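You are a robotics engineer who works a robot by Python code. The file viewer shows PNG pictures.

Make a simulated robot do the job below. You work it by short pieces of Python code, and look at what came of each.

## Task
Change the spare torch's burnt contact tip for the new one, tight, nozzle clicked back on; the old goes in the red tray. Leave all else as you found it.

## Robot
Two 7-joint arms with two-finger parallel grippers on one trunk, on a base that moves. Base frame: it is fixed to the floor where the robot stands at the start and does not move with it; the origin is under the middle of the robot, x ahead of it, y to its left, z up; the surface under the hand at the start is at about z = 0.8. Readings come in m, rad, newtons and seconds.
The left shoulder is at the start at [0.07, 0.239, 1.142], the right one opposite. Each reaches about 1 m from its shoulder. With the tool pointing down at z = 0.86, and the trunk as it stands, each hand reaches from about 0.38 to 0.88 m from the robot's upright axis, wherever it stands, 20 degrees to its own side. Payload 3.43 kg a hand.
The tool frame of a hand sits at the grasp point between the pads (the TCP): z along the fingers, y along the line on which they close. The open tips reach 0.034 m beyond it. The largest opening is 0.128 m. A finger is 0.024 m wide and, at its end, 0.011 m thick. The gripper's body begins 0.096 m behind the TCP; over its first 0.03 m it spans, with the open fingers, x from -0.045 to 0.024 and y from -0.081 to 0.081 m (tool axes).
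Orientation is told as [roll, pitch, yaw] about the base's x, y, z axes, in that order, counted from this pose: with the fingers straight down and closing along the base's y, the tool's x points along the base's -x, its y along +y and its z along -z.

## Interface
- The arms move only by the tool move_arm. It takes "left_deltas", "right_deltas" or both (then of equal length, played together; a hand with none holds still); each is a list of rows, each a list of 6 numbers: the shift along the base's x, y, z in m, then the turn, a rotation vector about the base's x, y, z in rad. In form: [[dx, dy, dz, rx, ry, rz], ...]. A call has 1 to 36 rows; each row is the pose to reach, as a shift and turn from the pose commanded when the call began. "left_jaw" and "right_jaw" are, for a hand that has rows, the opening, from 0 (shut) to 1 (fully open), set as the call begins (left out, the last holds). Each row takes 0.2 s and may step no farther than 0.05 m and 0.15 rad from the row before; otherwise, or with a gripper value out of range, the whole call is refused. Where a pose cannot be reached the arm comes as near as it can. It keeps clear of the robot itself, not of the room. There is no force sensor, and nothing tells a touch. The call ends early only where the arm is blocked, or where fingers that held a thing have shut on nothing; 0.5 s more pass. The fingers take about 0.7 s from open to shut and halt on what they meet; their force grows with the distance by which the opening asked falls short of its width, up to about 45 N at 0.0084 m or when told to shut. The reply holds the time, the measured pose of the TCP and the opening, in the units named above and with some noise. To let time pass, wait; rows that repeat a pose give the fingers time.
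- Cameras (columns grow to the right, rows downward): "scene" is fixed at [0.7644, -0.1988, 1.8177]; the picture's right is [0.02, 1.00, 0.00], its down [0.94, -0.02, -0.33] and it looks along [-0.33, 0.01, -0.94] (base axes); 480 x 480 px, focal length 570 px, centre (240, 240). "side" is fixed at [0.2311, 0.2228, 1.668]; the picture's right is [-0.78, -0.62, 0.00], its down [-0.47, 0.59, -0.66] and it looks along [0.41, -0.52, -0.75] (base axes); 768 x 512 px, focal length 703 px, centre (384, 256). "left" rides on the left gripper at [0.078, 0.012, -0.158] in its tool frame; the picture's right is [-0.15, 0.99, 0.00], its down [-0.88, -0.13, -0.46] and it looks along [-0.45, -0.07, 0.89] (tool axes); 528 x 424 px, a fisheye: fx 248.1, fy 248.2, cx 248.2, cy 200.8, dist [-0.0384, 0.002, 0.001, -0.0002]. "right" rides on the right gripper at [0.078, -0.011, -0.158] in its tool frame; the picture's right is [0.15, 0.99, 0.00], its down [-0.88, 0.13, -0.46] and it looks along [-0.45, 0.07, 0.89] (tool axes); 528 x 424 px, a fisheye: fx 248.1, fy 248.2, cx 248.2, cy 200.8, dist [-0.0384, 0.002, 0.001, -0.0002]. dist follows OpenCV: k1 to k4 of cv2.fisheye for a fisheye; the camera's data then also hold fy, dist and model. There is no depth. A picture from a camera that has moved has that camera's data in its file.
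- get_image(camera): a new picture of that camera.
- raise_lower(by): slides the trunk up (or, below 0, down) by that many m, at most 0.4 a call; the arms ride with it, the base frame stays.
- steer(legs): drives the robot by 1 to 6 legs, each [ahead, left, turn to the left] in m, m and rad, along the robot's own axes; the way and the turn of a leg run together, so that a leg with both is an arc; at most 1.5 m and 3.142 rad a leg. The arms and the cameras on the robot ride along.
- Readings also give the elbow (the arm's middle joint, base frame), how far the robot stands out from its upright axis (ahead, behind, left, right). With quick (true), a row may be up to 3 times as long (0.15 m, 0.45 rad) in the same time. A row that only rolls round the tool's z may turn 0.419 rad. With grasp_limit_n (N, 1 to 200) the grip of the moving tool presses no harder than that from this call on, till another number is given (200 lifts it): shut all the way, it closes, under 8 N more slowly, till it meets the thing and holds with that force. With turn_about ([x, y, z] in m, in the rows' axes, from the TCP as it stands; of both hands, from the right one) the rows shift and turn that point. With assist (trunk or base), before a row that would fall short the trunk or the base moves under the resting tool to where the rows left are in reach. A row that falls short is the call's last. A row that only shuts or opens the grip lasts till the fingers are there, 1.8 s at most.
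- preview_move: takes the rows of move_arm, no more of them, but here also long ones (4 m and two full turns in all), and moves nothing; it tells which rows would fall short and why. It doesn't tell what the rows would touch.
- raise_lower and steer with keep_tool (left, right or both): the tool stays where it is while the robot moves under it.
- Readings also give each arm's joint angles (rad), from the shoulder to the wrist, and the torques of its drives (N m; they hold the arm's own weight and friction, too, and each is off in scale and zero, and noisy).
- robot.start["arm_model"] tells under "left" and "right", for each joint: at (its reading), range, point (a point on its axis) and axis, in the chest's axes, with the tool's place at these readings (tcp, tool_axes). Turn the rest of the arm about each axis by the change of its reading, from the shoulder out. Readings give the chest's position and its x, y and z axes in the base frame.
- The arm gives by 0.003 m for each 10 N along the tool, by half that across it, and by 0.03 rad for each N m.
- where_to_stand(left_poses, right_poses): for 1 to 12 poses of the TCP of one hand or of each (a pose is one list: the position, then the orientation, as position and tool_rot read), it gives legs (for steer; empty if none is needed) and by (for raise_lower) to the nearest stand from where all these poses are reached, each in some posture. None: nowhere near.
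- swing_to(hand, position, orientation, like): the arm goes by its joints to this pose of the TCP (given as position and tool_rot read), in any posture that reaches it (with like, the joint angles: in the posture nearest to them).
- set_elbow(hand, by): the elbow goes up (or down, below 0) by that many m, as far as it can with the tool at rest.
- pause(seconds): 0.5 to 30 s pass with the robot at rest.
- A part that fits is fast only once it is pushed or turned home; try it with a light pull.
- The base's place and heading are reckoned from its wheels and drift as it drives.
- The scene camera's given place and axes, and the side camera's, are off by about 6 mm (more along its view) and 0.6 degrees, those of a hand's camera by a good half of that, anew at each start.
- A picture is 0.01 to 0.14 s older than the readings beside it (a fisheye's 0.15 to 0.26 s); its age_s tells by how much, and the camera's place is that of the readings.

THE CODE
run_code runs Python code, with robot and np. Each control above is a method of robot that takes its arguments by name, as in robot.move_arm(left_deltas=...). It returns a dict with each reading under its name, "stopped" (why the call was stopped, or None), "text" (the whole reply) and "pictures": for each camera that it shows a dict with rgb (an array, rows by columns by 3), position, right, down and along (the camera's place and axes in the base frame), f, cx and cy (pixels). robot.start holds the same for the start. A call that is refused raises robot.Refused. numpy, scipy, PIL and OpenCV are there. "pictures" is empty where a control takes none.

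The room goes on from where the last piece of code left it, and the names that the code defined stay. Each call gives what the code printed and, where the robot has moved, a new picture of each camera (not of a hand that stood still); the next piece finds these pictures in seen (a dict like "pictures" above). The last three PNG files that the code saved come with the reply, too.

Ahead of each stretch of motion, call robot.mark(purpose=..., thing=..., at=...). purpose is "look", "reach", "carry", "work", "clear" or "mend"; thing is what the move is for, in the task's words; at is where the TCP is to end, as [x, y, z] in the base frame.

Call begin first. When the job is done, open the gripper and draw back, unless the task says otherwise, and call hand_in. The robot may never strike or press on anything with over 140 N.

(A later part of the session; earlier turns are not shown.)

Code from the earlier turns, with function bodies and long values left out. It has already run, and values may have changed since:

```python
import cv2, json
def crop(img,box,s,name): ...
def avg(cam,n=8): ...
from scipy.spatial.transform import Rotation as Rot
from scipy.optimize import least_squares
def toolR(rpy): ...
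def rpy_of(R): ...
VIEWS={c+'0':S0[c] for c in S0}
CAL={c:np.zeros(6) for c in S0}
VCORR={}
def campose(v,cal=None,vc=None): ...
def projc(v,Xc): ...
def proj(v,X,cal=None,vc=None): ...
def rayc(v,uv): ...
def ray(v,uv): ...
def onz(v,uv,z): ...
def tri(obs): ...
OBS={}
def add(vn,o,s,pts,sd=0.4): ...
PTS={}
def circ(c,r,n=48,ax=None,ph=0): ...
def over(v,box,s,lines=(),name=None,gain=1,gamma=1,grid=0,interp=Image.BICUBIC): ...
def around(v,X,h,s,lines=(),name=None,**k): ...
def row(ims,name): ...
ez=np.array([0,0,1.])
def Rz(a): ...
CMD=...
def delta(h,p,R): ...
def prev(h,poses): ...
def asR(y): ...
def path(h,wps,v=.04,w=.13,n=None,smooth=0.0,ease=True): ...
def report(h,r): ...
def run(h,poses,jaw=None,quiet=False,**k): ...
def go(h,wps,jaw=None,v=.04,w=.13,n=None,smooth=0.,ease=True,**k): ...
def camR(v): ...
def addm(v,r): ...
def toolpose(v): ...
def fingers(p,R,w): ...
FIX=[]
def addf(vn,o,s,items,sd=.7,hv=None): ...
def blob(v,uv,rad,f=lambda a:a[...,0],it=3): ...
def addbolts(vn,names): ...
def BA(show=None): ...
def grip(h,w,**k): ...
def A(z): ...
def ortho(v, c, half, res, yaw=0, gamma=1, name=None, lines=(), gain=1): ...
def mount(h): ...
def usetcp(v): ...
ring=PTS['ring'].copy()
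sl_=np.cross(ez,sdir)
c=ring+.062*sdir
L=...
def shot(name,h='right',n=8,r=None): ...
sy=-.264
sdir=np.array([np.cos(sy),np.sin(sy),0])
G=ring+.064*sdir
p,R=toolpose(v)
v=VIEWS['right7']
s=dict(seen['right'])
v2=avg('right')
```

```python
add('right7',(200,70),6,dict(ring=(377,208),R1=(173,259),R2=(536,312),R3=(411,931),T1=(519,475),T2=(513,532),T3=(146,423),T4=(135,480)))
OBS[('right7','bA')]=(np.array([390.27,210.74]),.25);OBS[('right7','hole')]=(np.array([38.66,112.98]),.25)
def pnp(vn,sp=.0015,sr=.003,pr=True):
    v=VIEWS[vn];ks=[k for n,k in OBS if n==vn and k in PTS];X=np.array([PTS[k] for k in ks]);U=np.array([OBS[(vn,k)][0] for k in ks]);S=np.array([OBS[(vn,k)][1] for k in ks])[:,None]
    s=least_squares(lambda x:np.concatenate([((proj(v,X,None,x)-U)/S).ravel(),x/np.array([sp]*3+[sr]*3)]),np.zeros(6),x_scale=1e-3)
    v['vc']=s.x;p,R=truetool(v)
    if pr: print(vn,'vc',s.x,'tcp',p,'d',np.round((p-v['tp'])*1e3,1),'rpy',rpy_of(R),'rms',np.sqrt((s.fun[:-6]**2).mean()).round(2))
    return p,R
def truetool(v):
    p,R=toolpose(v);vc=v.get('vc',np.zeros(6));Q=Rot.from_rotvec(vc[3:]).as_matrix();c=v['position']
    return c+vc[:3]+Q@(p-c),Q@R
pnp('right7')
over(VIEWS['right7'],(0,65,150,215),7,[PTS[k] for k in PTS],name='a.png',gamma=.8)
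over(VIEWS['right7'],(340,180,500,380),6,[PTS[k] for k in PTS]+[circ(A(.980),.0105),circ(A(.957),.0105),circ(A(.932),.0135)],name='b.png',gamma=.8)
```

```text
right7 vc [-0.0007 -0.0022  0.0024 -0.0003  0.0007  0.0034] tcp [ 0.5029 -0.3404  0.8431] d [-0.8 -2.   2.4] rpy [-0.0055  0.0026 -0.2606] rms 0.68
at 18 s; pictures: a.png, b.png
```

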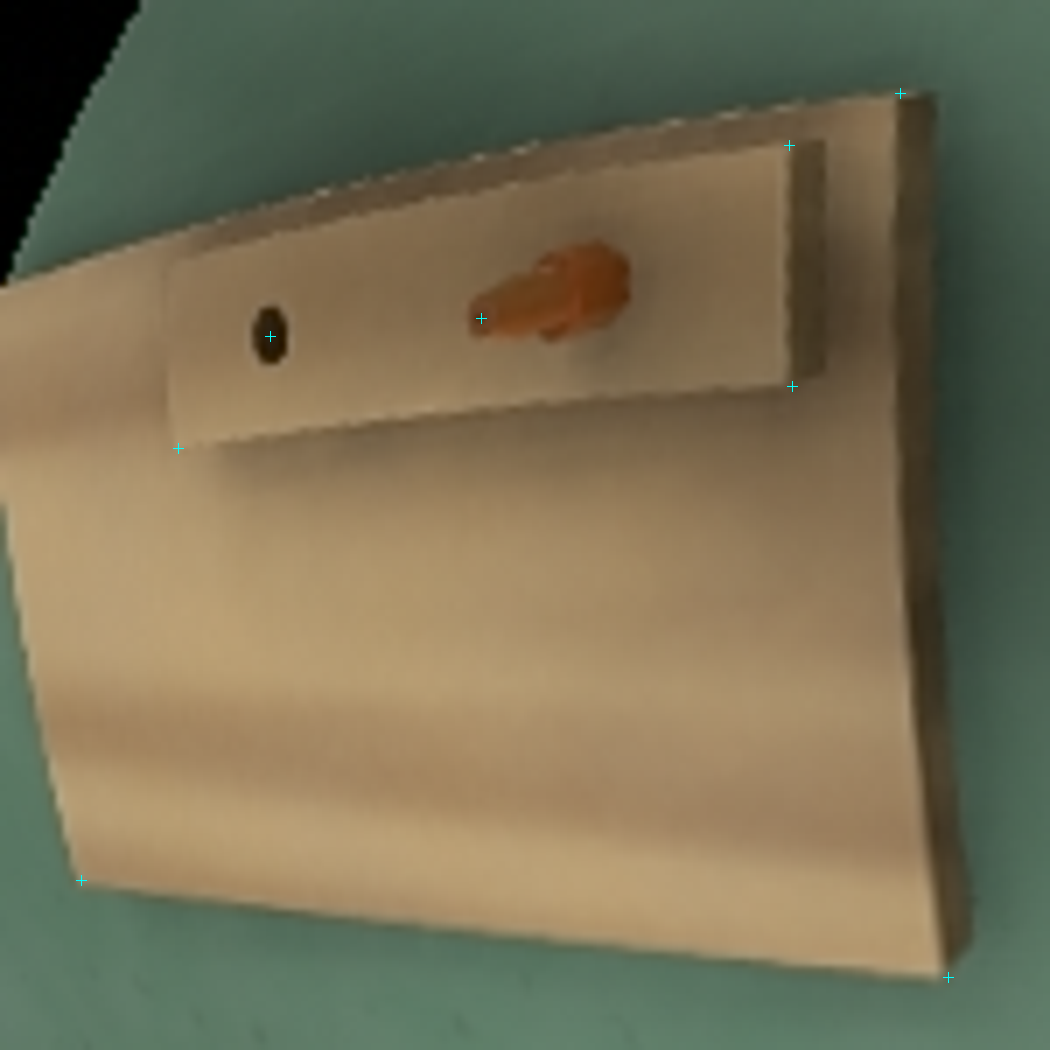

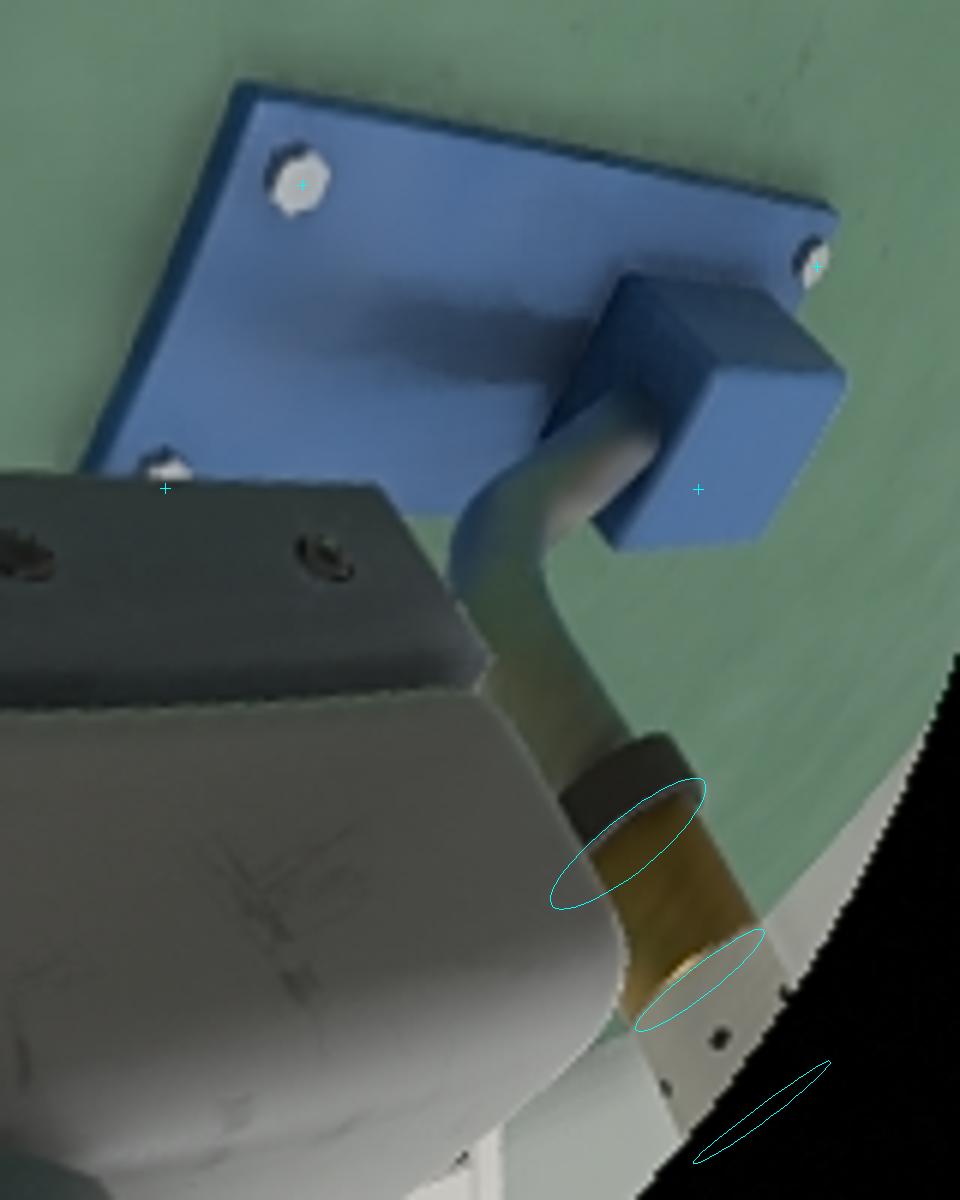

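```python
r=grip('right',0.0)
v=shot('right8');print(v['rawtool'][0],v['age_s'])
def track(vn,ref,names,rad=.012,sd=.3,pr=False):
    # match top-view patches round landmarks between a reference view and a new one
    v=VIEWS[vn];rv=VIEWS[ref]
    for n in names:
        res=.0003;a=np.array(ortho(rv,PTS[n],rad,res)).astype(np.float32);b=np.array(ortho(v,PTS[n],rad+.006,res)).astype(np.float32)
        m=cv2.matchTemplate(b,a,cv2.TM_CCOEFF_NORMED);i,j=np.unravel_index(m.argmax(),m.shape)
        if m.max()<.85 or min(i,j)==0 or max(i,j)==m.shape[0]-1: print(n,'lost',m.max());continue
        di=.5*(m[i-1,j]-m[i+1,j])/(m[i-1,j]-2*m[i,j]+m[i+1,j]);dj=.5*(m[i,j-1]-m[i,j+1])/(m[i,j-1]-2*m[i,j]+m[i,j+1]);h=(m.shape[0]-1)/2
        d=np.array([-(i+di-h)*res,-(j+dj-h)*res,0]);OBS[(vn,n)]=(proj(v,PTS[n]+d),sd)
        if pr: print(n,d*1e3,m.max())
track('right8','right7',['bA','hole','K2','K3','B2','B3','R1','R2'],.009,pr=True);pnp('right8')
p,R=truetool(v)
over(v,(200,70,310,260),6,fingers(p,R,r['right_gripper_width'])+[PTS[k] for k in PTS]+[(p+np.array([[.064,0,p[2]-.818],[-.06,0,p[2]-.818]])@R.T,(255,0,0))],name='a.png',gamma=.8)
```

```text
right t 18.7 stop None pos [0.5036, -0.338, 0.8407] rot [-0.006, 0.004, -0.264] err mm [-0.2  2.6  0.2] mrad [-5.  5.  2.] w 0.0098 
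   q [1.644, 1.075, -1.864, 2.093, -1.656, 1.358, -1.854] tau [23.1, -1.19, 9.44, 1.22, -0.09, -0.02, -0.15] chest [0.0039, 0.0002, 1.1459]
[ 0.5017 -0.3387  0.8405] 0.217
bA [0.4372 1.9934 0.    ] 0.98744804
hole [1.2169 2.6279 0.    ] 0.9911934
K2 [1.099  2.3172 0.    ] 0.98450494
K3 [0.7099 2.5098 0.    ] 0.9924765
B2 [1.1483 2.3353 0.    ] 0.97930825
B3 [0.9524 2.3388 0.    ] 0.99008226
R1 [0.3719 2.229  0.    ] 0.976366
R2 [1.0476 1.9791 0.    ] 0.9838314
right8 vc [-0.0008 -0.0018  0.0004 -0.001   0.0001 -0.0013] tcp [ 0.5028 -0.3401  0.8411] d [-0.8 -2.1  0.4] rpy [-0.007   0.0038 -0.2653] rms 0.57
at 19 s; pictures: scene, right, side, a.png
```

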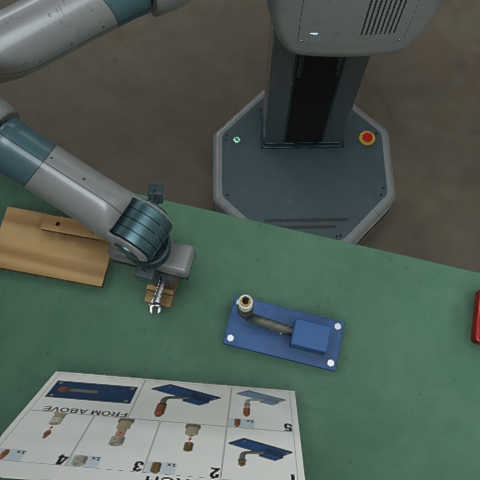

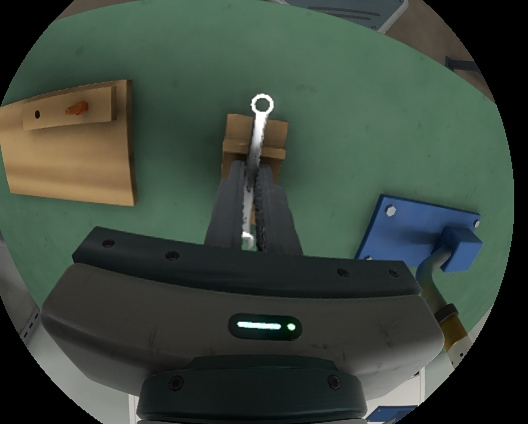

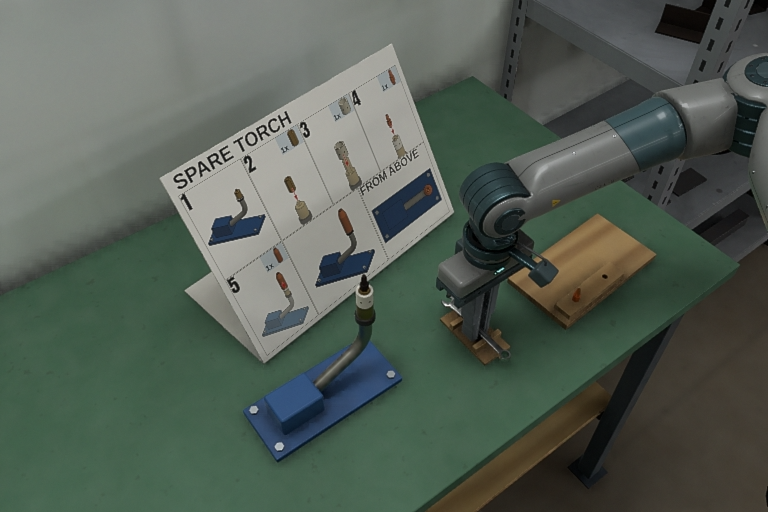

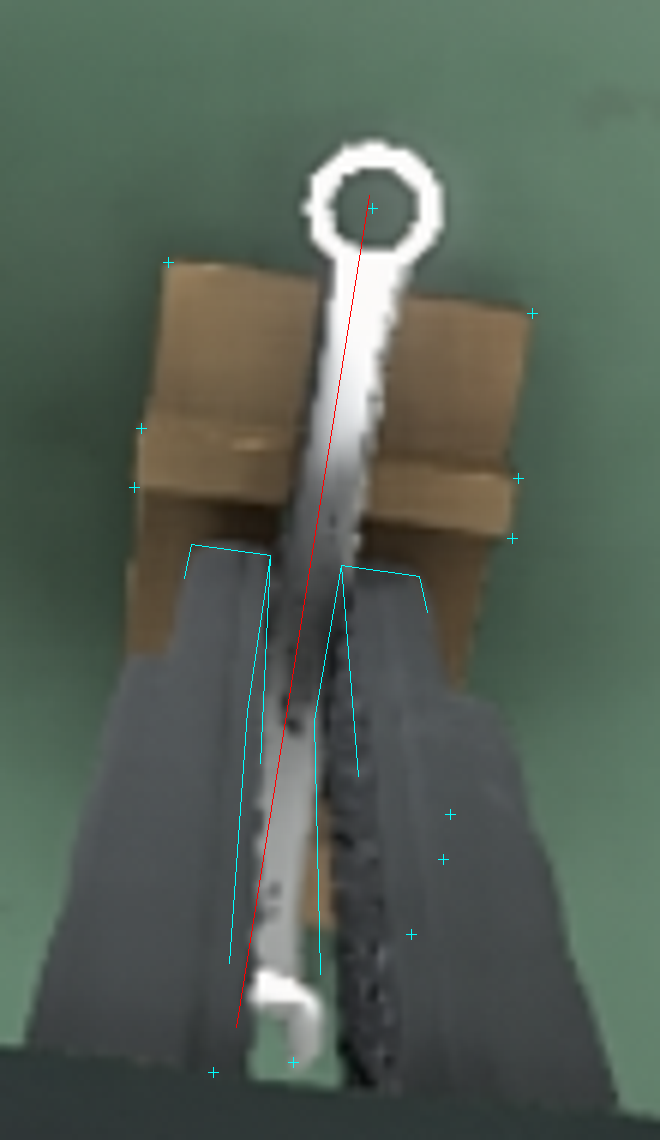

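```python
SP_CMD=(CMD['right'][0].copy(),CMD['right'][1].copy());SP_READ=VIEWS['right8']['tp']
RT=np.array([.0625,.0005,.022])  # ring's top centre in the tool frame
def ringpose(c,yaw):
    R=asR(yaw);return (np.asarray(c)-R@RT,R)
Y=-.785;tgt=ringpose(A(1.026),Y);print(tgt[0])
robot.mark(purpose='carry',thing='spanner',at=ringpose(A(.992),Y)[0].tolist())
p0=CMD['right'][0]
r=go('right',[(p0+[0,0,.08],sy),((.55,-.30,1.04),-.55),((.61,-.253,1.068),-.74),tgt],smooth=.7)
def settle(h='right',quiet=False):
    r=robot.pause(seconds=.5);globals()['LAST']=r
    if not quiet: report(h,r)
    return r
settle();v=shot('right9');print(v['rawtool'][0])
over(v,(0,0,528,300),2.4,[PTS[k] for k in PTS],name='a.png')
over(v,(237,80,287,130),20,[PTS['ot']],name='b.png',gamma=.6)
s=avg('side',3);VIEWS['side9']=s;over(s,(330,225,420,330),9,name='c.png',gamma=.7)
```

```text
[ 0.6313 -0.236   1.048 ]
right t 21.2 stop None pos [0.6312, -0.2351, 1.0482] rot [-0.004, -0.003, -0.782] err mm [-0.1  0.9  0.2] mrad [-5.  1.  3.] w 0.0098 
   q [1.929, 0.686, -1.73, 1.635, -1.297, 1.627, -1.424] tau [29.75, -2.87, 9.93, -0.62, -0.19, -0.22, -0.04] chest [0.0034, 0.0019, 1.1426]
right t 21.7 stop None pos [0.6313, -0.2348, 1.048] rot [-0.002, -0.003, -0.78] err mm [0.  1.2 0. ] mrad [-4. -1.  5.] w 0.0098 
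   q [1.929, 0.686, -1.73, 1.635, -1.297, 1.625, -1.424] tau [30.08, -3.05, 9.75, -0.67, -0.09, -0.01, -0.1] chest [0.0033, 0.0018, 1.1426]
[ 0.6301 -0.2343  1.0492]
at 22 s; pictures: scene, right, side, a.png, b.png, c.png
```

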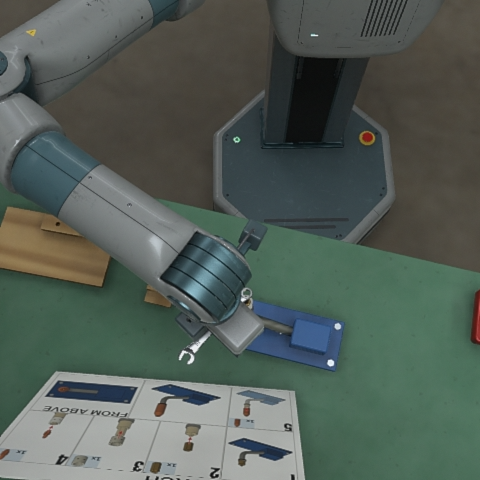

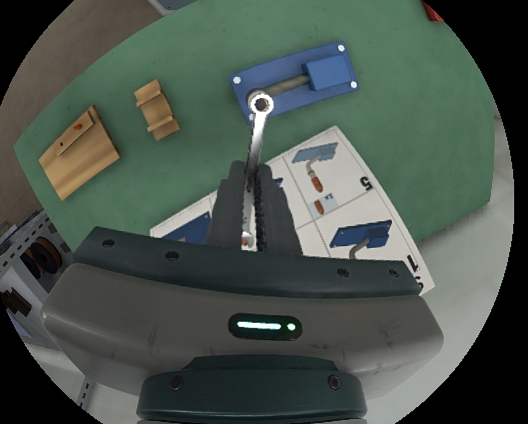

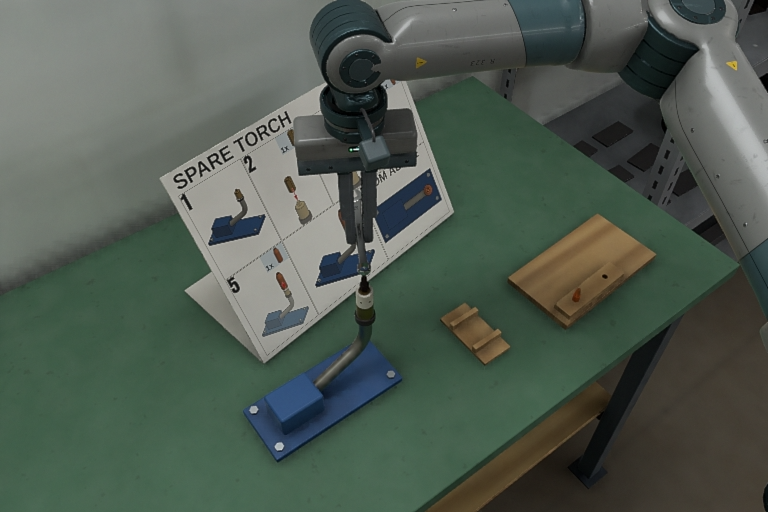

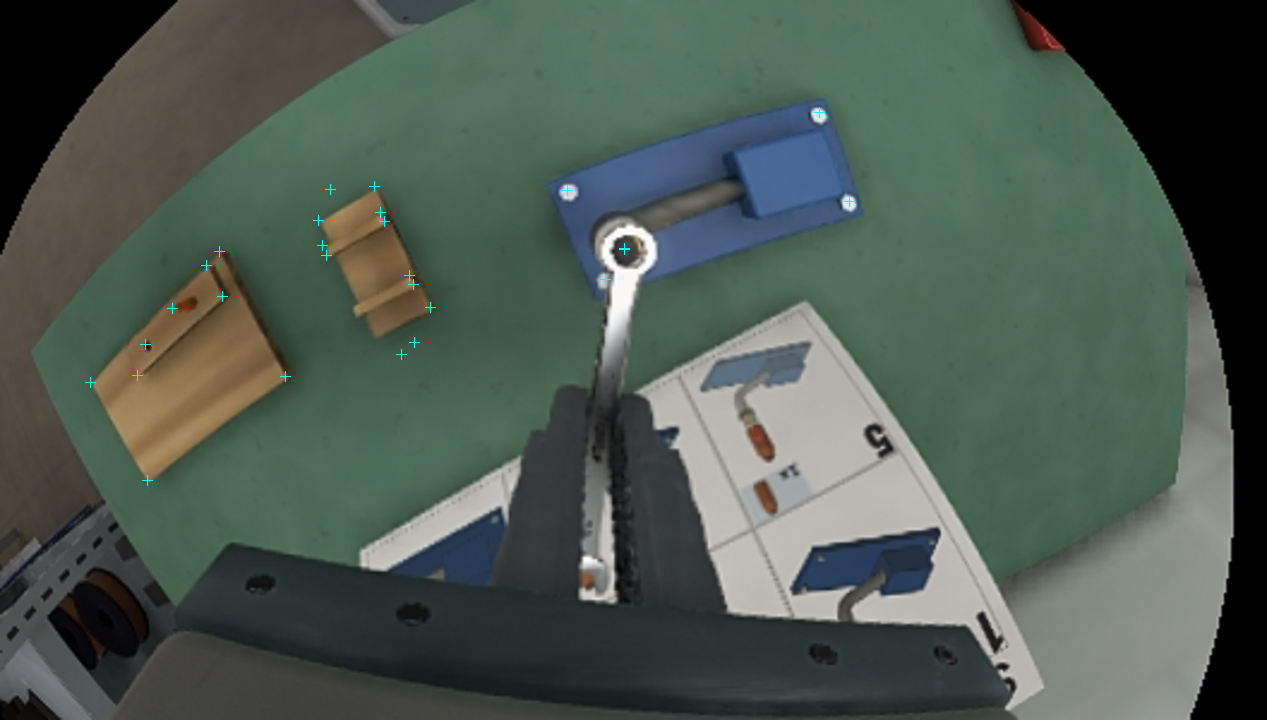

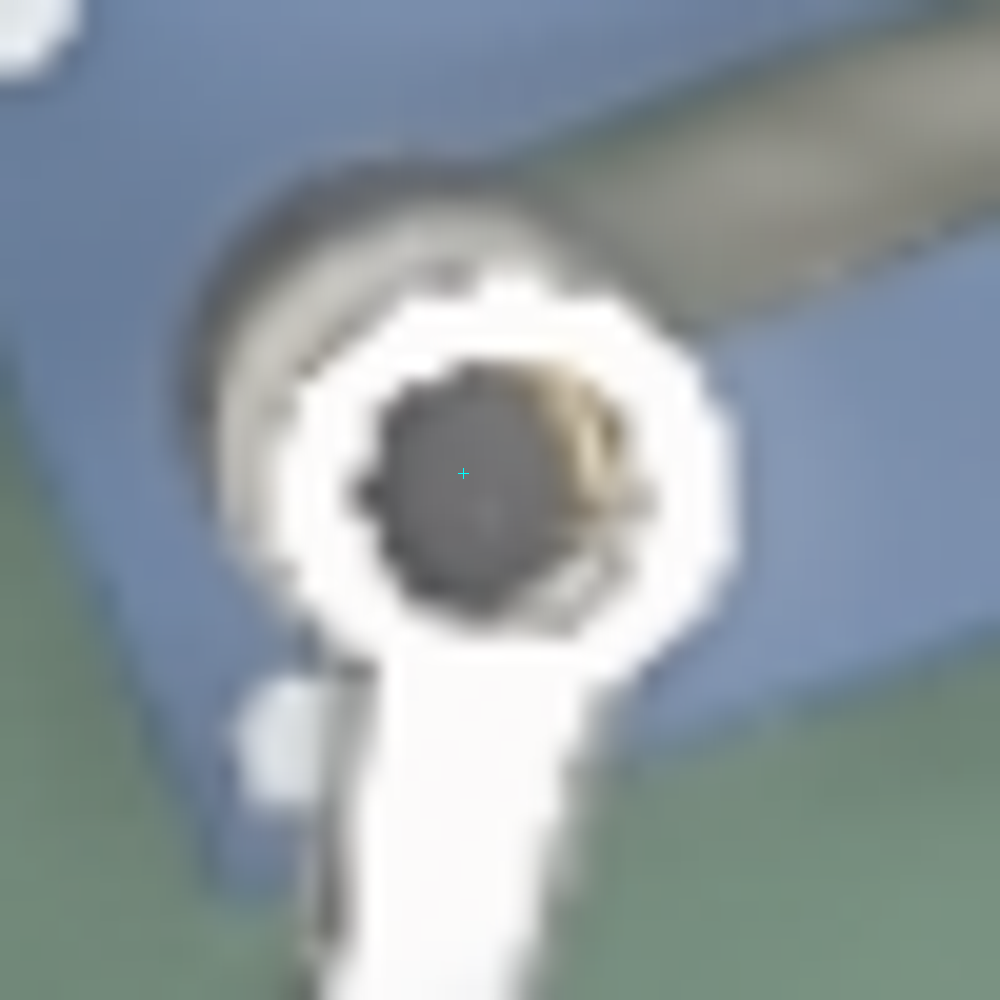

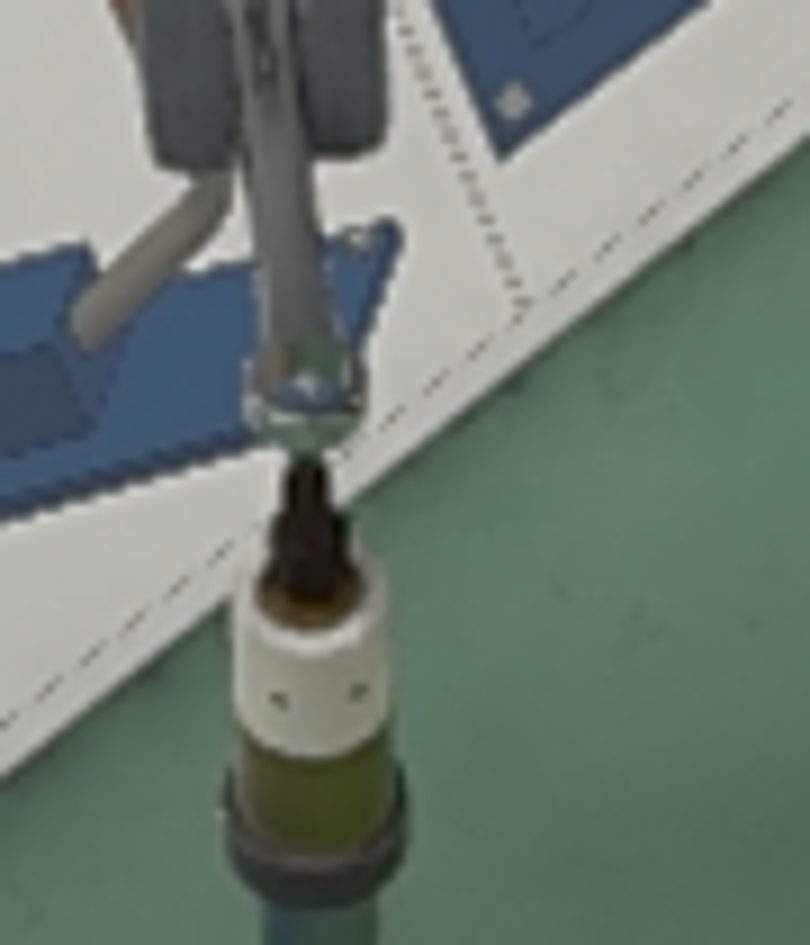

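```python
STALE={'right6','right7','left1','left2','left4','right5'}
import inspect
def BA(show=None):
    names=sorted({k for _,k in OBS}); names=[n for n in names if sum(1 for _,k in OBS if k==n)>1]
    X0=np.array([PTS[n] if n in PTS else tri([(vn,o[0]) for (vn,k),o in OBS.items() if k==n]) for n in names])
    cams=list(CAL)
    sig={c:(np.array([.004,.004,.009,.007,.007,.007]) if c in('scene','side') else np.array([.0025,.0025,.004,.005,.005,.004])) for c in cams}
    keys=[k for k in OBS if k[1] in names]
    hv=sorted({vn for vn,_ in keys if VIEWS[vn]['cam'] in('left','right')});sv={k:np.array([.0015]*3+[.003]*3) if k in STALE else np.array([.0005]*3+[.0013]*3) for k in hv}
    fx=[(vn,toolpose(VIEWS[h])[0]+toolpose(VIEWS[h])[1]@X,uv,sd) for vn,h,X,uv,sd in FIX];nP=3*len(names)
    byv={}
    for vn,k in keys: byv.setdefault(vn,[]).append(k)
    keys=[(vn,k) for vn in byv for k in byv[vn]]
    G={vn:([names.index(k) for k in ks],np.array([OBS[(vn,k)][0] for k in ks]),np.array([OBS[(vn,k)][1] for k in ks])[:,None]) for vn,ks in byv.items()}
    def attcp(k,x): return np.concatenate([x[:3]+np.cross(x[3:],VIEWS[k]['tp']-VIEWS[k]['position']),x[3:]])
    def f(x):
        cal={c:x[6*i:6*i+6] for i,c in enumerate(cams)};X=x[24:24+nP].reshape(-1,3);V=dict(zip(hv,x[24+nP:].reshape(-1,6)))
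        r=[((proj(VIEWS[vn],X[g[0]],cal,V.get(vn,np.zeros(6)))-g[1])/g[2]).ravel() for vn,g in G.items()]
        r+=[(proj(VIEWS[vn],Xf,cal,np.zeros(6))-uv)/sd for vn,Xf,uv,sd in fx]
        return np.concatenate(r+[cal[c]/sig[c] for c in cams]+[attcp(k,V[k])/sv[k] for k in hv])
    s=least_squares(f,np.concatenate([CAL[c] for c in cams]+[X0.ravel(),np.zeros(6*len(hv))]),x_scale=1e-3,max_nfev=6)
    cov=np.linalg.inv(s.jac.T@s.jac);sd=np.sqrt(np.diag(cov))
    for i,c in enumerate(cams): CAL[c]=s.x[6*i:6*i+6]; print(c,CAL[c],sd[6*i:6*i+6])
    for i,n in enumerate(names):
        PTS[n]=s.x[24+3*i:27+3*i]
        if show is None or n in show: print(n,PTS[n],sd[24+3*i:27+3*i])
    for k,x in zip(hv,s.x[24+nP:].reshape(-1,6)): VIEWS[k]['vc']=x;print(k,np.round(attcp(k,x)*1e3,1),end='; ')
    keys2=keys+[(a[0],'fix') for a in fx]
    res=s.fun[:2*len(keys2)].reshape(-1,2);print('\nrms',np.sqrt((res**2).mean()),[(k,r) for k,r in zip(keys2,res) if abs(r).max()>2])
addbolts('right9',['bA','bC','bD','hole']);track('right9','right6',['K1','K2','K3','K4'],.012,.4,True)
add('right7',(0,65),7,dict(K2=(899,93),K3=(945,979),K4=(79,882),B2=(790,146),B3=(789,384),B4=(177,450),tt=(480,318)))
addf('right8',(200,70),6,[((.0125,-.0049,.034),(276,556)),((.0125,.0049,.034),(345,565)),((-.0125,.0049,.034),(325,722))])
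addf('right7',(200,70),6,[((-.0125,.0179,.034),(418,735))])
BA(['ot','nz','ring','tt','bA','hole','T1','T3','R1'])
v=VIEWS['right9'];AX=PTS['ot'][:2].copy()
def hexl(c,ph,af=.010): return circ(c,af/np.sqrt(3),6,ph=ph)
row([ortho(VIEWS[k],A(.9938),.012,.00005,0,.5,lines=[hexl(A(.9938),np.radians(41))]) for k in('right9','scene5','side5')],'a.png')
ph=np.radians(41);L=[hexl(A(.9938),ph),hexl(A(.9838),ph)]
row([around(VIEWS[k],A(.995),17,14,L,gamma=.45) for k in('right6','side5','right5')],'b.png')
row([around(VIEWS[k],A(.995),17,14,gamma=.7,gain=4) for k in('right6','side5','right5')],'c.png')
```

```text
right9 bA [0.601 0.873]
right9 bC [-0.0424  1.0253]
right9 bD [-0.1608  0.9046]
right9 hole [0.8089 0.5826]
K1 [2.3831 0.3258 0.    ] 0.98474294
K2 [ 2.2998 -0.0784  0.    ] 0.94311213
K3 [2.1077 1.1672 0.    ] 0.9618803
K4 [1.9998 0.7645 0.    ] 0.9879884
scene [ 0.0009  0.0044 -0.0101 -0.0113 -0.0054 -0.0021] [0.0022 0.0025 0.0017 0.0025 0.0022 0.002 ]
side [ 0.0028 -0.0005  0.0144  0.0006 -0.0017 -0.0013] [0.002  0.0021 0.0017 0.0022 0.0021 0.002 ]
left [ 0.0037 -0.0008 -0.0002 -0.0038 -0.0017 -0.0013] [0.0005 0.0006 0.0011 0.0023 0.0019 0.0018]
right [-0.0007  0.0014 -0.0027 -0.0041 -0.0024  0.0018] [0.0004 0.0004 0.0008 0.0015 0.0015 0.0017]
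R1 [ 0.4482 -0.3496  0.802 ] [0.0005 0.0005 0.0016]
T1 [ 0.4811 -0.3069  0.813 ] [0.0006 0.0005 0.0014]
T3 [ 0.4683 -0.3549  0.814 ] [0.0006 0.0006 0.0017]
bA [ 0.552  -0.2007  0.8115] [0.0005 0.0004 0.001 ]
hole [ 0.3985 -0.5415  0.8169] [0.0006 0.0008 0.0012]
nz [ 0.5878 -0.1913  1.0096] [0.0005 0.0005 0.001 ]
ot [ 0.5879 -0.1913  1.0076] [0.0006 0.0006 0.0009]
ring [ 0.4431 -0.3224  0.8184] [0.0005 0.0005 0.0012]
tt [ 0.4126 -0.4724  0.8427] [0.0006 0.001  0.0015]
left0 [ 0.1 -0.3  0.2 -0.6 -0.3 -0.2]; left1 [ 0.6  0.4 -0.2  0.4  0.1  1. ]; left2 [-0.1 -0.3 -0.5  0.1  0.2  0.2]; left4 [ 0.   0.4  0.1  0.5 -0.1 -0.8]; right0 [ 0.3  0.2  0.2  0.2 -1.  -0.1]; right1 [ 0.1  0.2 -0.   0.6 -0.3 -0.1]; right5 [ 0.6  0.1  0.7  0.1 -1.3  0.2]; right6 [ 0.8  1.8 -1.5 -1.1  1.   0.7]; right7 [ 0.  -0.5  1.1  0.7  1.4  3.7]; right8 [-0.1 -0.6 -0.5 -0.3 -0.  -0.7]; right9 [-0.5  0.4  0.3  0.5  0.9 -0.2]; 
rms 0.5037024336500926 [(('right7', 'fix'), array([-2.5659,  0.3078]))]
right origin (434, 325) s 14
side origin (347, 266) s 14
right origin (280, 210) s 14
right origin (434, 325) s 14
side origin (347, 266) s 14
right origin (280, 210) s 14
at 22 s; pictures: a.png, b.png, c.png
```

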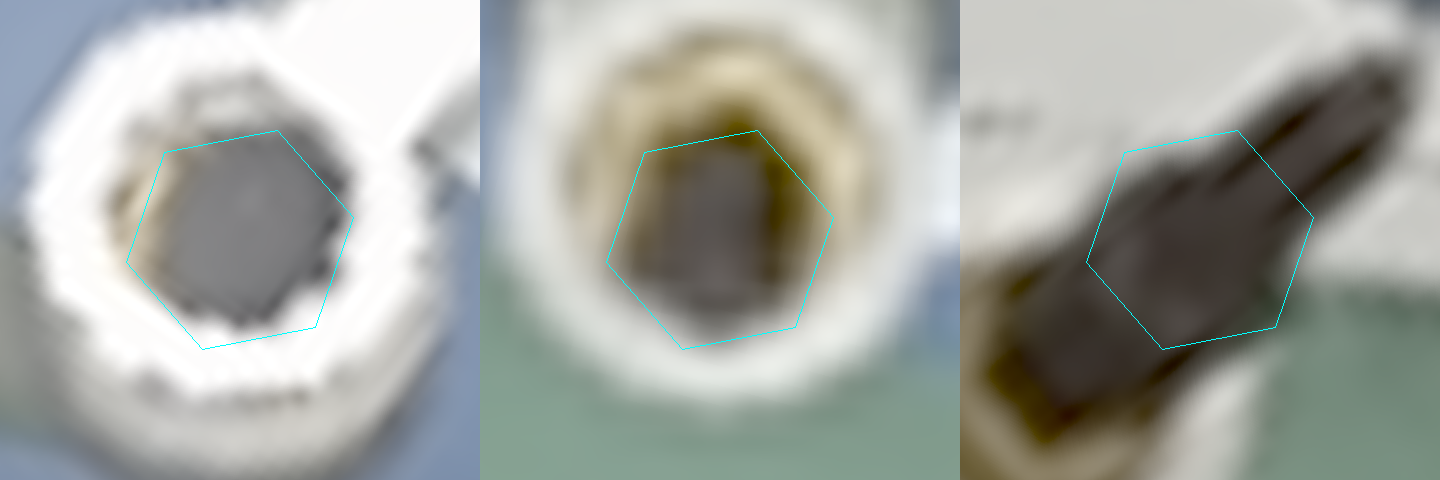

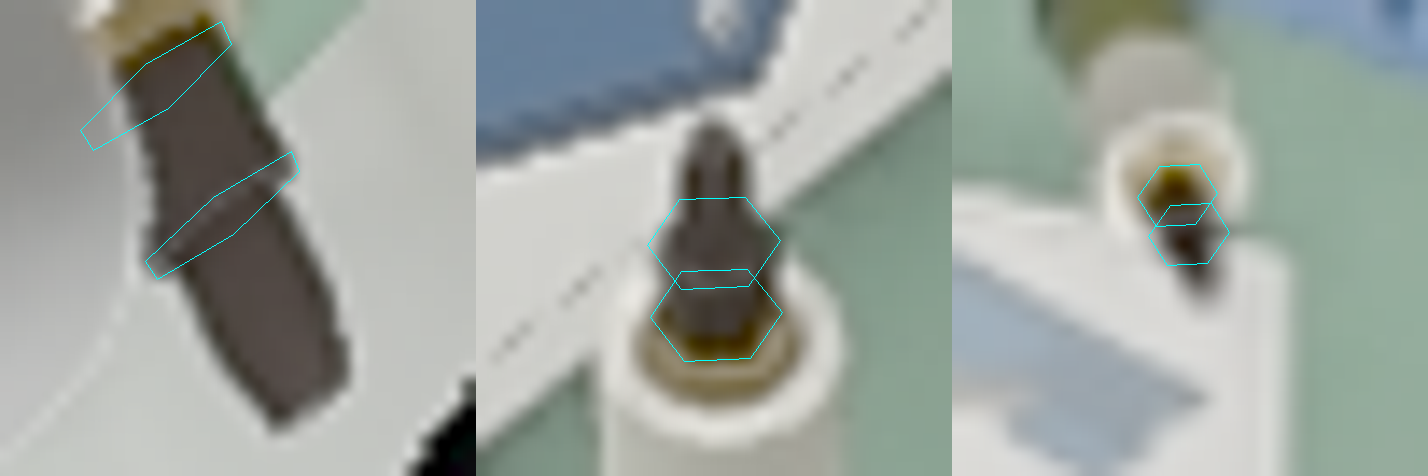

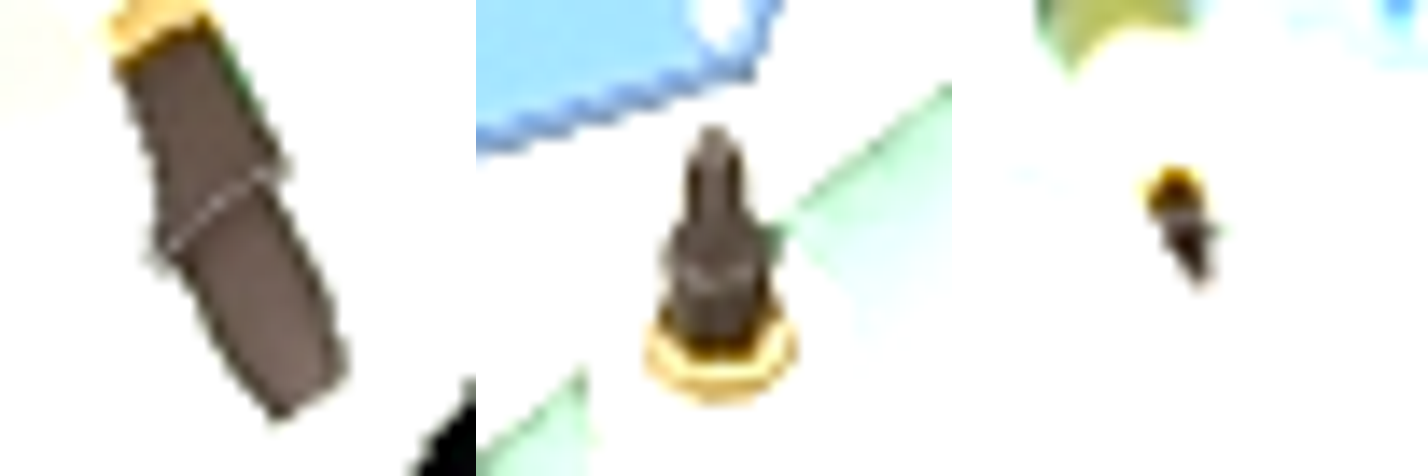

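```python
def intool(v,uv,z):
    p,R=truetool(v);o,d=ray(v,uv);o=R.T@(o-p);d=R.T@d;return o+d*(z-o[2])/d[2]
v=VIEWS['right9'];p8,R8=truetool(VIEWS['right8']);print('ring in tool at grip',R8.T@(PTS['ring']-p8))
RT=intool(v,(262.35,104.75),.0218);print(RT)
p,R=truetool(v);rc=p+R@RT;print(rc,AX)
def torchl(): return [A(1.0078),circ(A(.9795),.0105),circ(A(.9565),.0105),circ(A(.9315),.0135)]
def ringl(v):
    p,R=truetool(v);rc=p+R@RT;return [(circ(rc,.008,ax=R),(255,0,0)),(circ(rc,.0055,ax=R),(255,0,0)),(circ(rc+R[:,2]*.007,.008,ax=R),(255,0,255))]
over(v,(237,80,287,130),20,torchl()+ringl(v),name='a.png',gamma=.9)
row([over(VIEWS['side9'],(344,250,384,330),12,L,gamma=.7) for L in(torchl()+ringl(v),[])],'b.png')
```

```text
ring in tool at grip [ 0.0625 -0.      0.022 ]
[0.0627 0.0001 0.0218]
[ 0.5863 -0.1903  1.0264] [ 0.5879 -0.1913]
at 22 s; pictures: a.png, b.png
```

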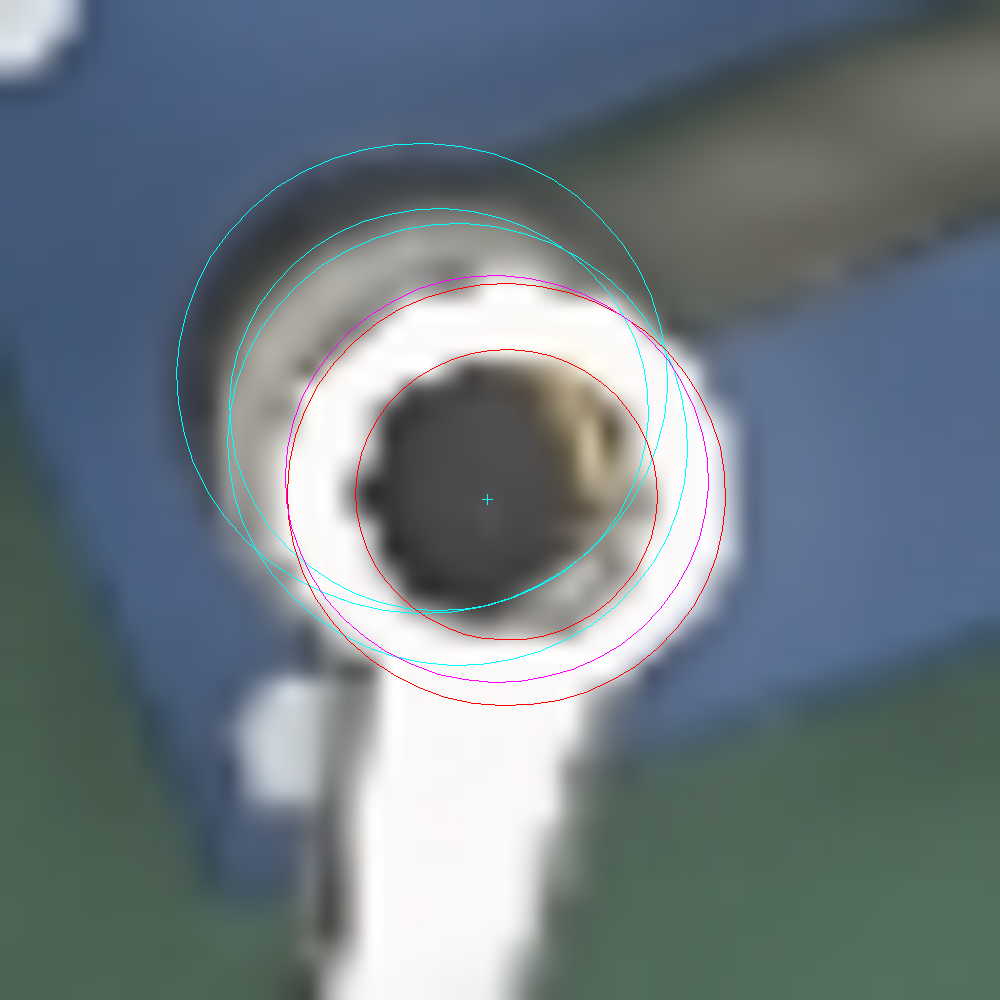

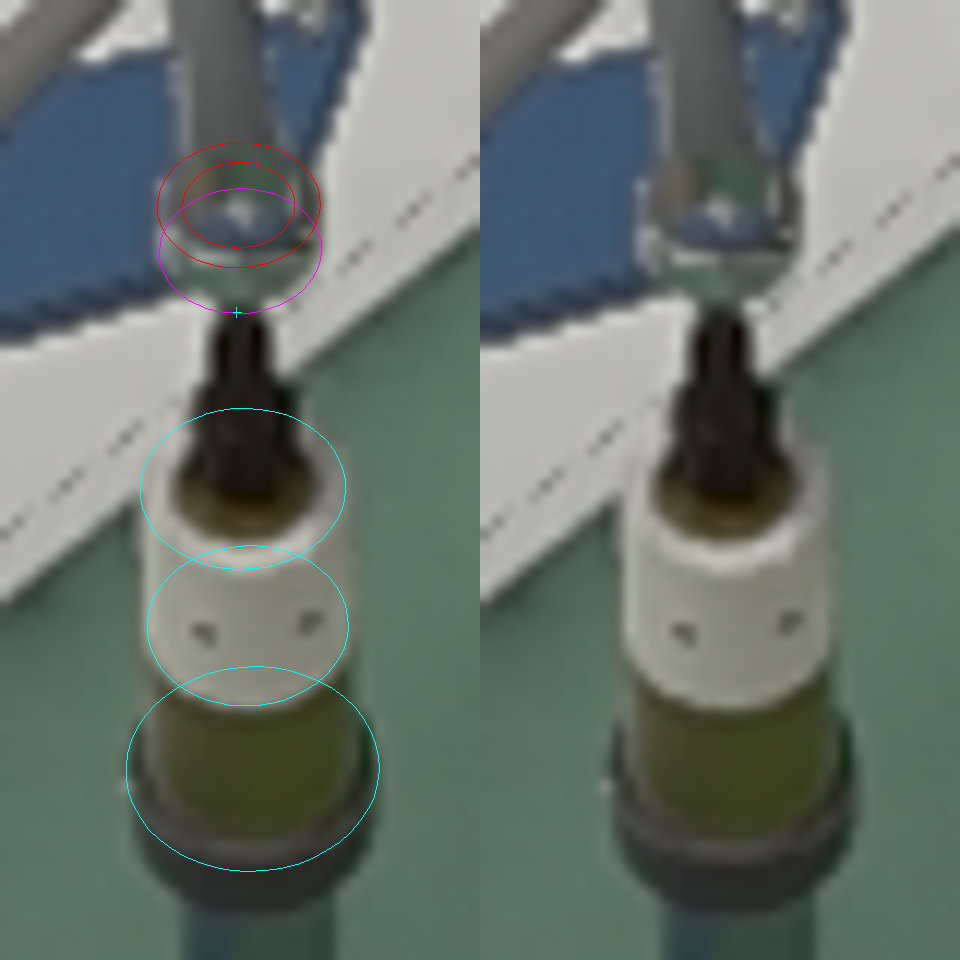

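```python
robot.mark(purpose='reach',thing='burnt contact tip',at=ringpose(A(.992),Y)[0].tolist())
r=go('right',[(CMD['right'][0]+[.0016,-.0010,-.010],Y),(CMD['right'][0]+[.0016,-.0010,-.0245],Y)],v=.008)
def addbolts(vn,names,pr=False):
    v=VIEWS[vn]
    for n in names:
        u=proj(v,PTS[n]);d=np.linalg.norm(PTS[n]-v['position'])
        if not(8<u[0]<v['rgb'].shape[1]-8 and 8<u[1]<v['rgb'].shape[0]-8): continue
        b=blob(v,u,.008*v['f']/d+1.8) if n!='hole' else blob(v,u,.005*v['f']/d+2,lambda a:-a[...,0])
        if pr or np.linalg.norm(b-u)>2.5: print(vn,n,b-u)
        if np.linalg.norm(b-u)<3.5: OBS[(vn,n)]=(b,.25)
def pnp(vn,sp=.0007,sr=.0015,pr=True):
    v=VIEWS[vn];ks=[k for n,k in OBS if n==vn and k in PTS];X=np.array([PTS[k] for k in ks]);U=np.array([OBS[(vn,k)][0] for k in ks]);S=np.array([OBS[(vn,k)][1] for k in ks])[:,None]
    a=v['tp']-v['position']
    s=least_squares(lambda x:np.concatenate([((proj(v,X,None,x)-U)/S).ravel(),(x[:3]+np.cross(x[3:],a))/sp,x[3:]/sr]),np.zeros(6),x_scale=1e-3)
    v['vc']=s.x;p,R=truetool(v)
    if pr: print(vn,len(ks),'tcp',p,'d',np.round((p-v['tp'])*1e3,1),'rpy',rpy_of(R),'rms',np.sqrt((s.fun[:-6]**2).mean()).round(2))
    return p,R
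NV=[10]
def ringlook(st=True):
    if st: settle()
    n=NV[0];NV[0]+=1;vn='right%d'%n;v=shot(vn)
    addbolts(vn,['bA','bC','bD','hole']);track(vn,'right9',['K2','K3'],.014,.35);p,R=pnp(vn)
    rc=p+R@RT;print('ring',rc,'off mm',np.round((rc[:2]-AX)*1e3,2),'cmd ring',CMD['right'][0]+CMD['right'][1]@RT)
    s=VIEWS['side%d'%n]=avg('side',3)
    row([over(v,(242,84,282,124),15,torchl()[:2]+ringl(v)[:2],gamma=.8),over(s,(340,262,390,312),12,ringl(v)[::2],gamma=.7)],'a.png')
    row([over(v,(242,84,282,124),15,gamma=.8),over(s,(340,262,390,312),12,gamma=.7)],'b.png')
    return rc
rc=ringlook()
```

```text
right t 23.1 stop None pos [0.6328, -0.2357, 1.0231] rot [-0.002, -0.003, -0.78] err mm [-0.1  1.3 -0.4] mrad [-4. -1.  5.] w 0.0098 
   q [1.892, 0.693, -1.738, 1.653, -1.328, 1.593, -1.419] tau [30.01, -2.27, 9.83, -0.77, -0.19, -0.25, -0.03] chest [0.0033, 0.0018, 1.1426]
right t 23.6 stop None pos [0.6328, -0.2358, 1.023] rot [-0.002, -0.003, -0.78] err mm [-0.1  1.2 -0.5] mrad [-4. -1.  5.] w 0.0098 
   q [1.892, 0.693, -1.738, 1.653, -1.328, 1.593, -1.419] tau [30.28, -2.59, 9.89, -1.07, -0.1, -0.12, -0.1] chest [0.0033, 0.0018, 1.1426]
right10 6 tcp [ 0.6322 -0.2351  1.0236] d [-0.6  0.7  0.6] rpy [-0.0025 -0.0022 -0.7796] rms 0.33
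ring [ 0.5877 -0.191   1.0017] off mm [-0.17  0.28] cmd ring [ 0.5886 -0.1927  1.0017]
at 24 s; pictures: scene, right, side, a.png, b.png
```

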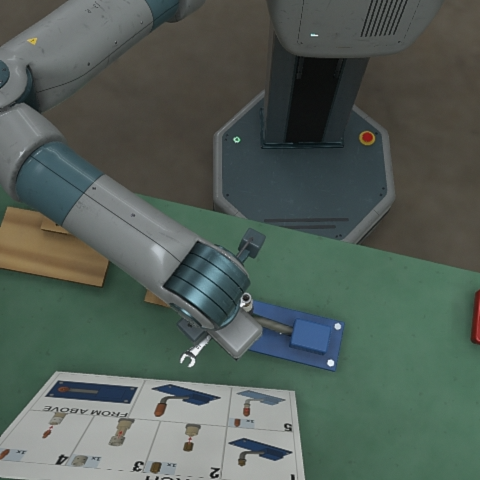

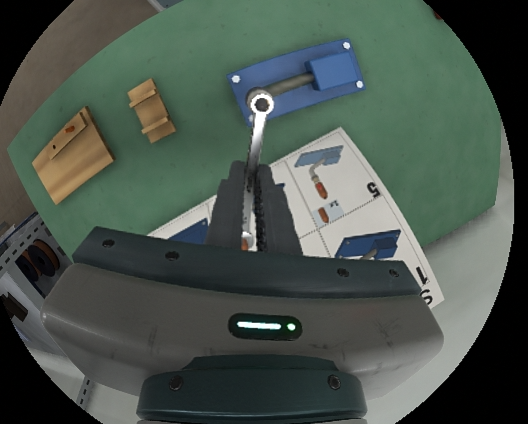

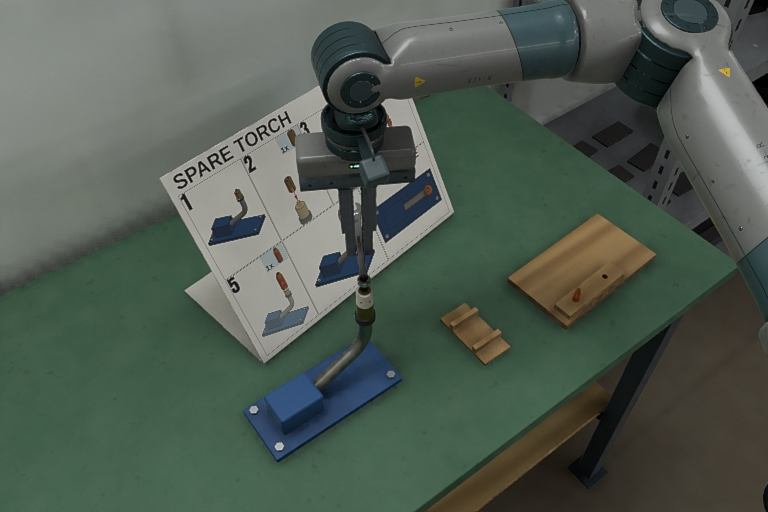

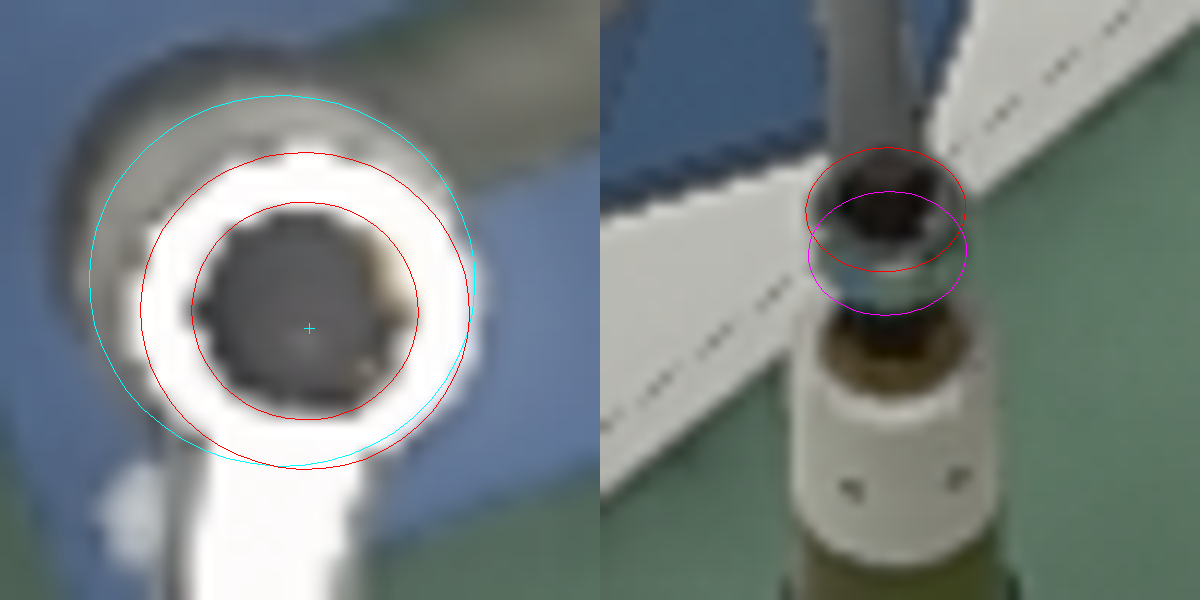

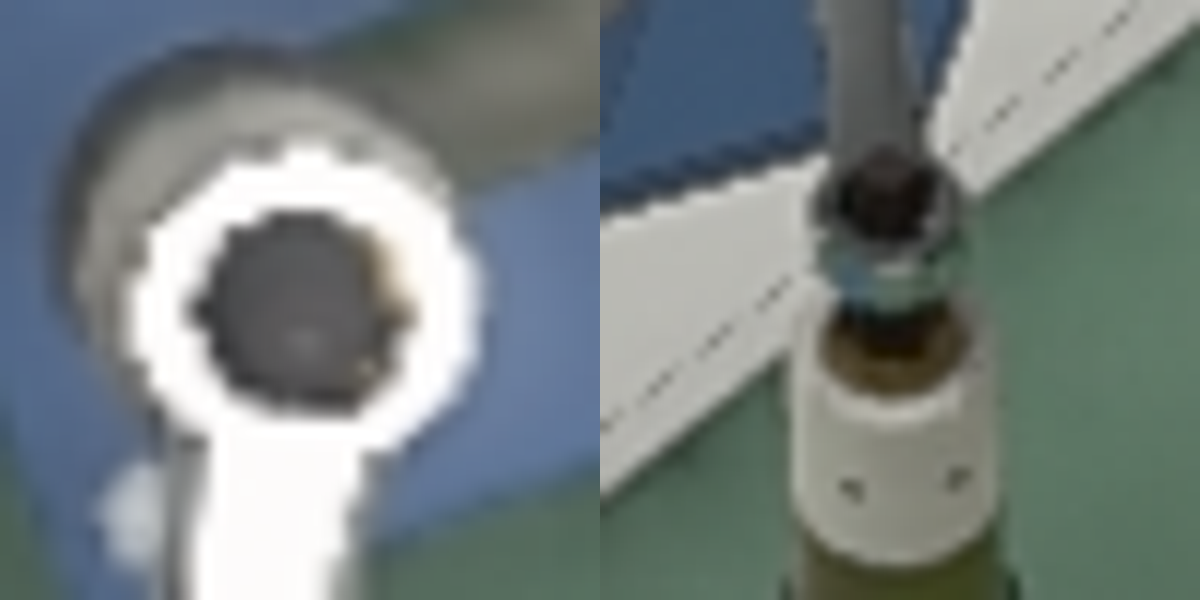

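```python
r=go('right',[(CMD['right'][0]+[.0001,-.0003,-.0045],Y)],v=.003,ease=False)
rc=ringlook()
```

```text
right t 24.3 stop None pos [0.6315, -0.2351, 1.0218] rot [-0.005, 0.002, -0.78] err mm [-1.5  2.2  2.8] mrad [-2.  5.  5.] w 0.0098 
   q [1.887, 0.693, -1.738, 1.651, -1.328, 1.59, -1.421] tau [27.86, -2.64, 9.18, -0.68, -0.08, -0.29, -0.08] chest [0.0032, 0.0018, 1.1427]
right t 24.8 stop None pos [0.6316, -0.2352, 1.0215] rot [-0.005, 0.005, -0.78] err mm [-1.4  2.1  2.5] mrad [-0.  7.  5.] w 0.0098 
   q [1.885, 0.693, -1.737, 1.649, -1.326, 1.59, -1.422] tau [27.54, -2.98, 8.66, -0.61, -0.22, -0.2, -0.07] chest [0.003, 0.0018, 1.1426]
right11 6 tcp [ 0.6326 -0.2349  1.0211] d [ 1.   0.3 -0.4] rpy [-0.0033  0.0045 -0.7797] rms 0.29
ring [ 0.588  -0.1907  0.9995] off mm [0.1  0.59] cmd ring [ 0.5887 -0.193   0.9972]
at 25 s; pictures: scene, side, a.png, b.png
```

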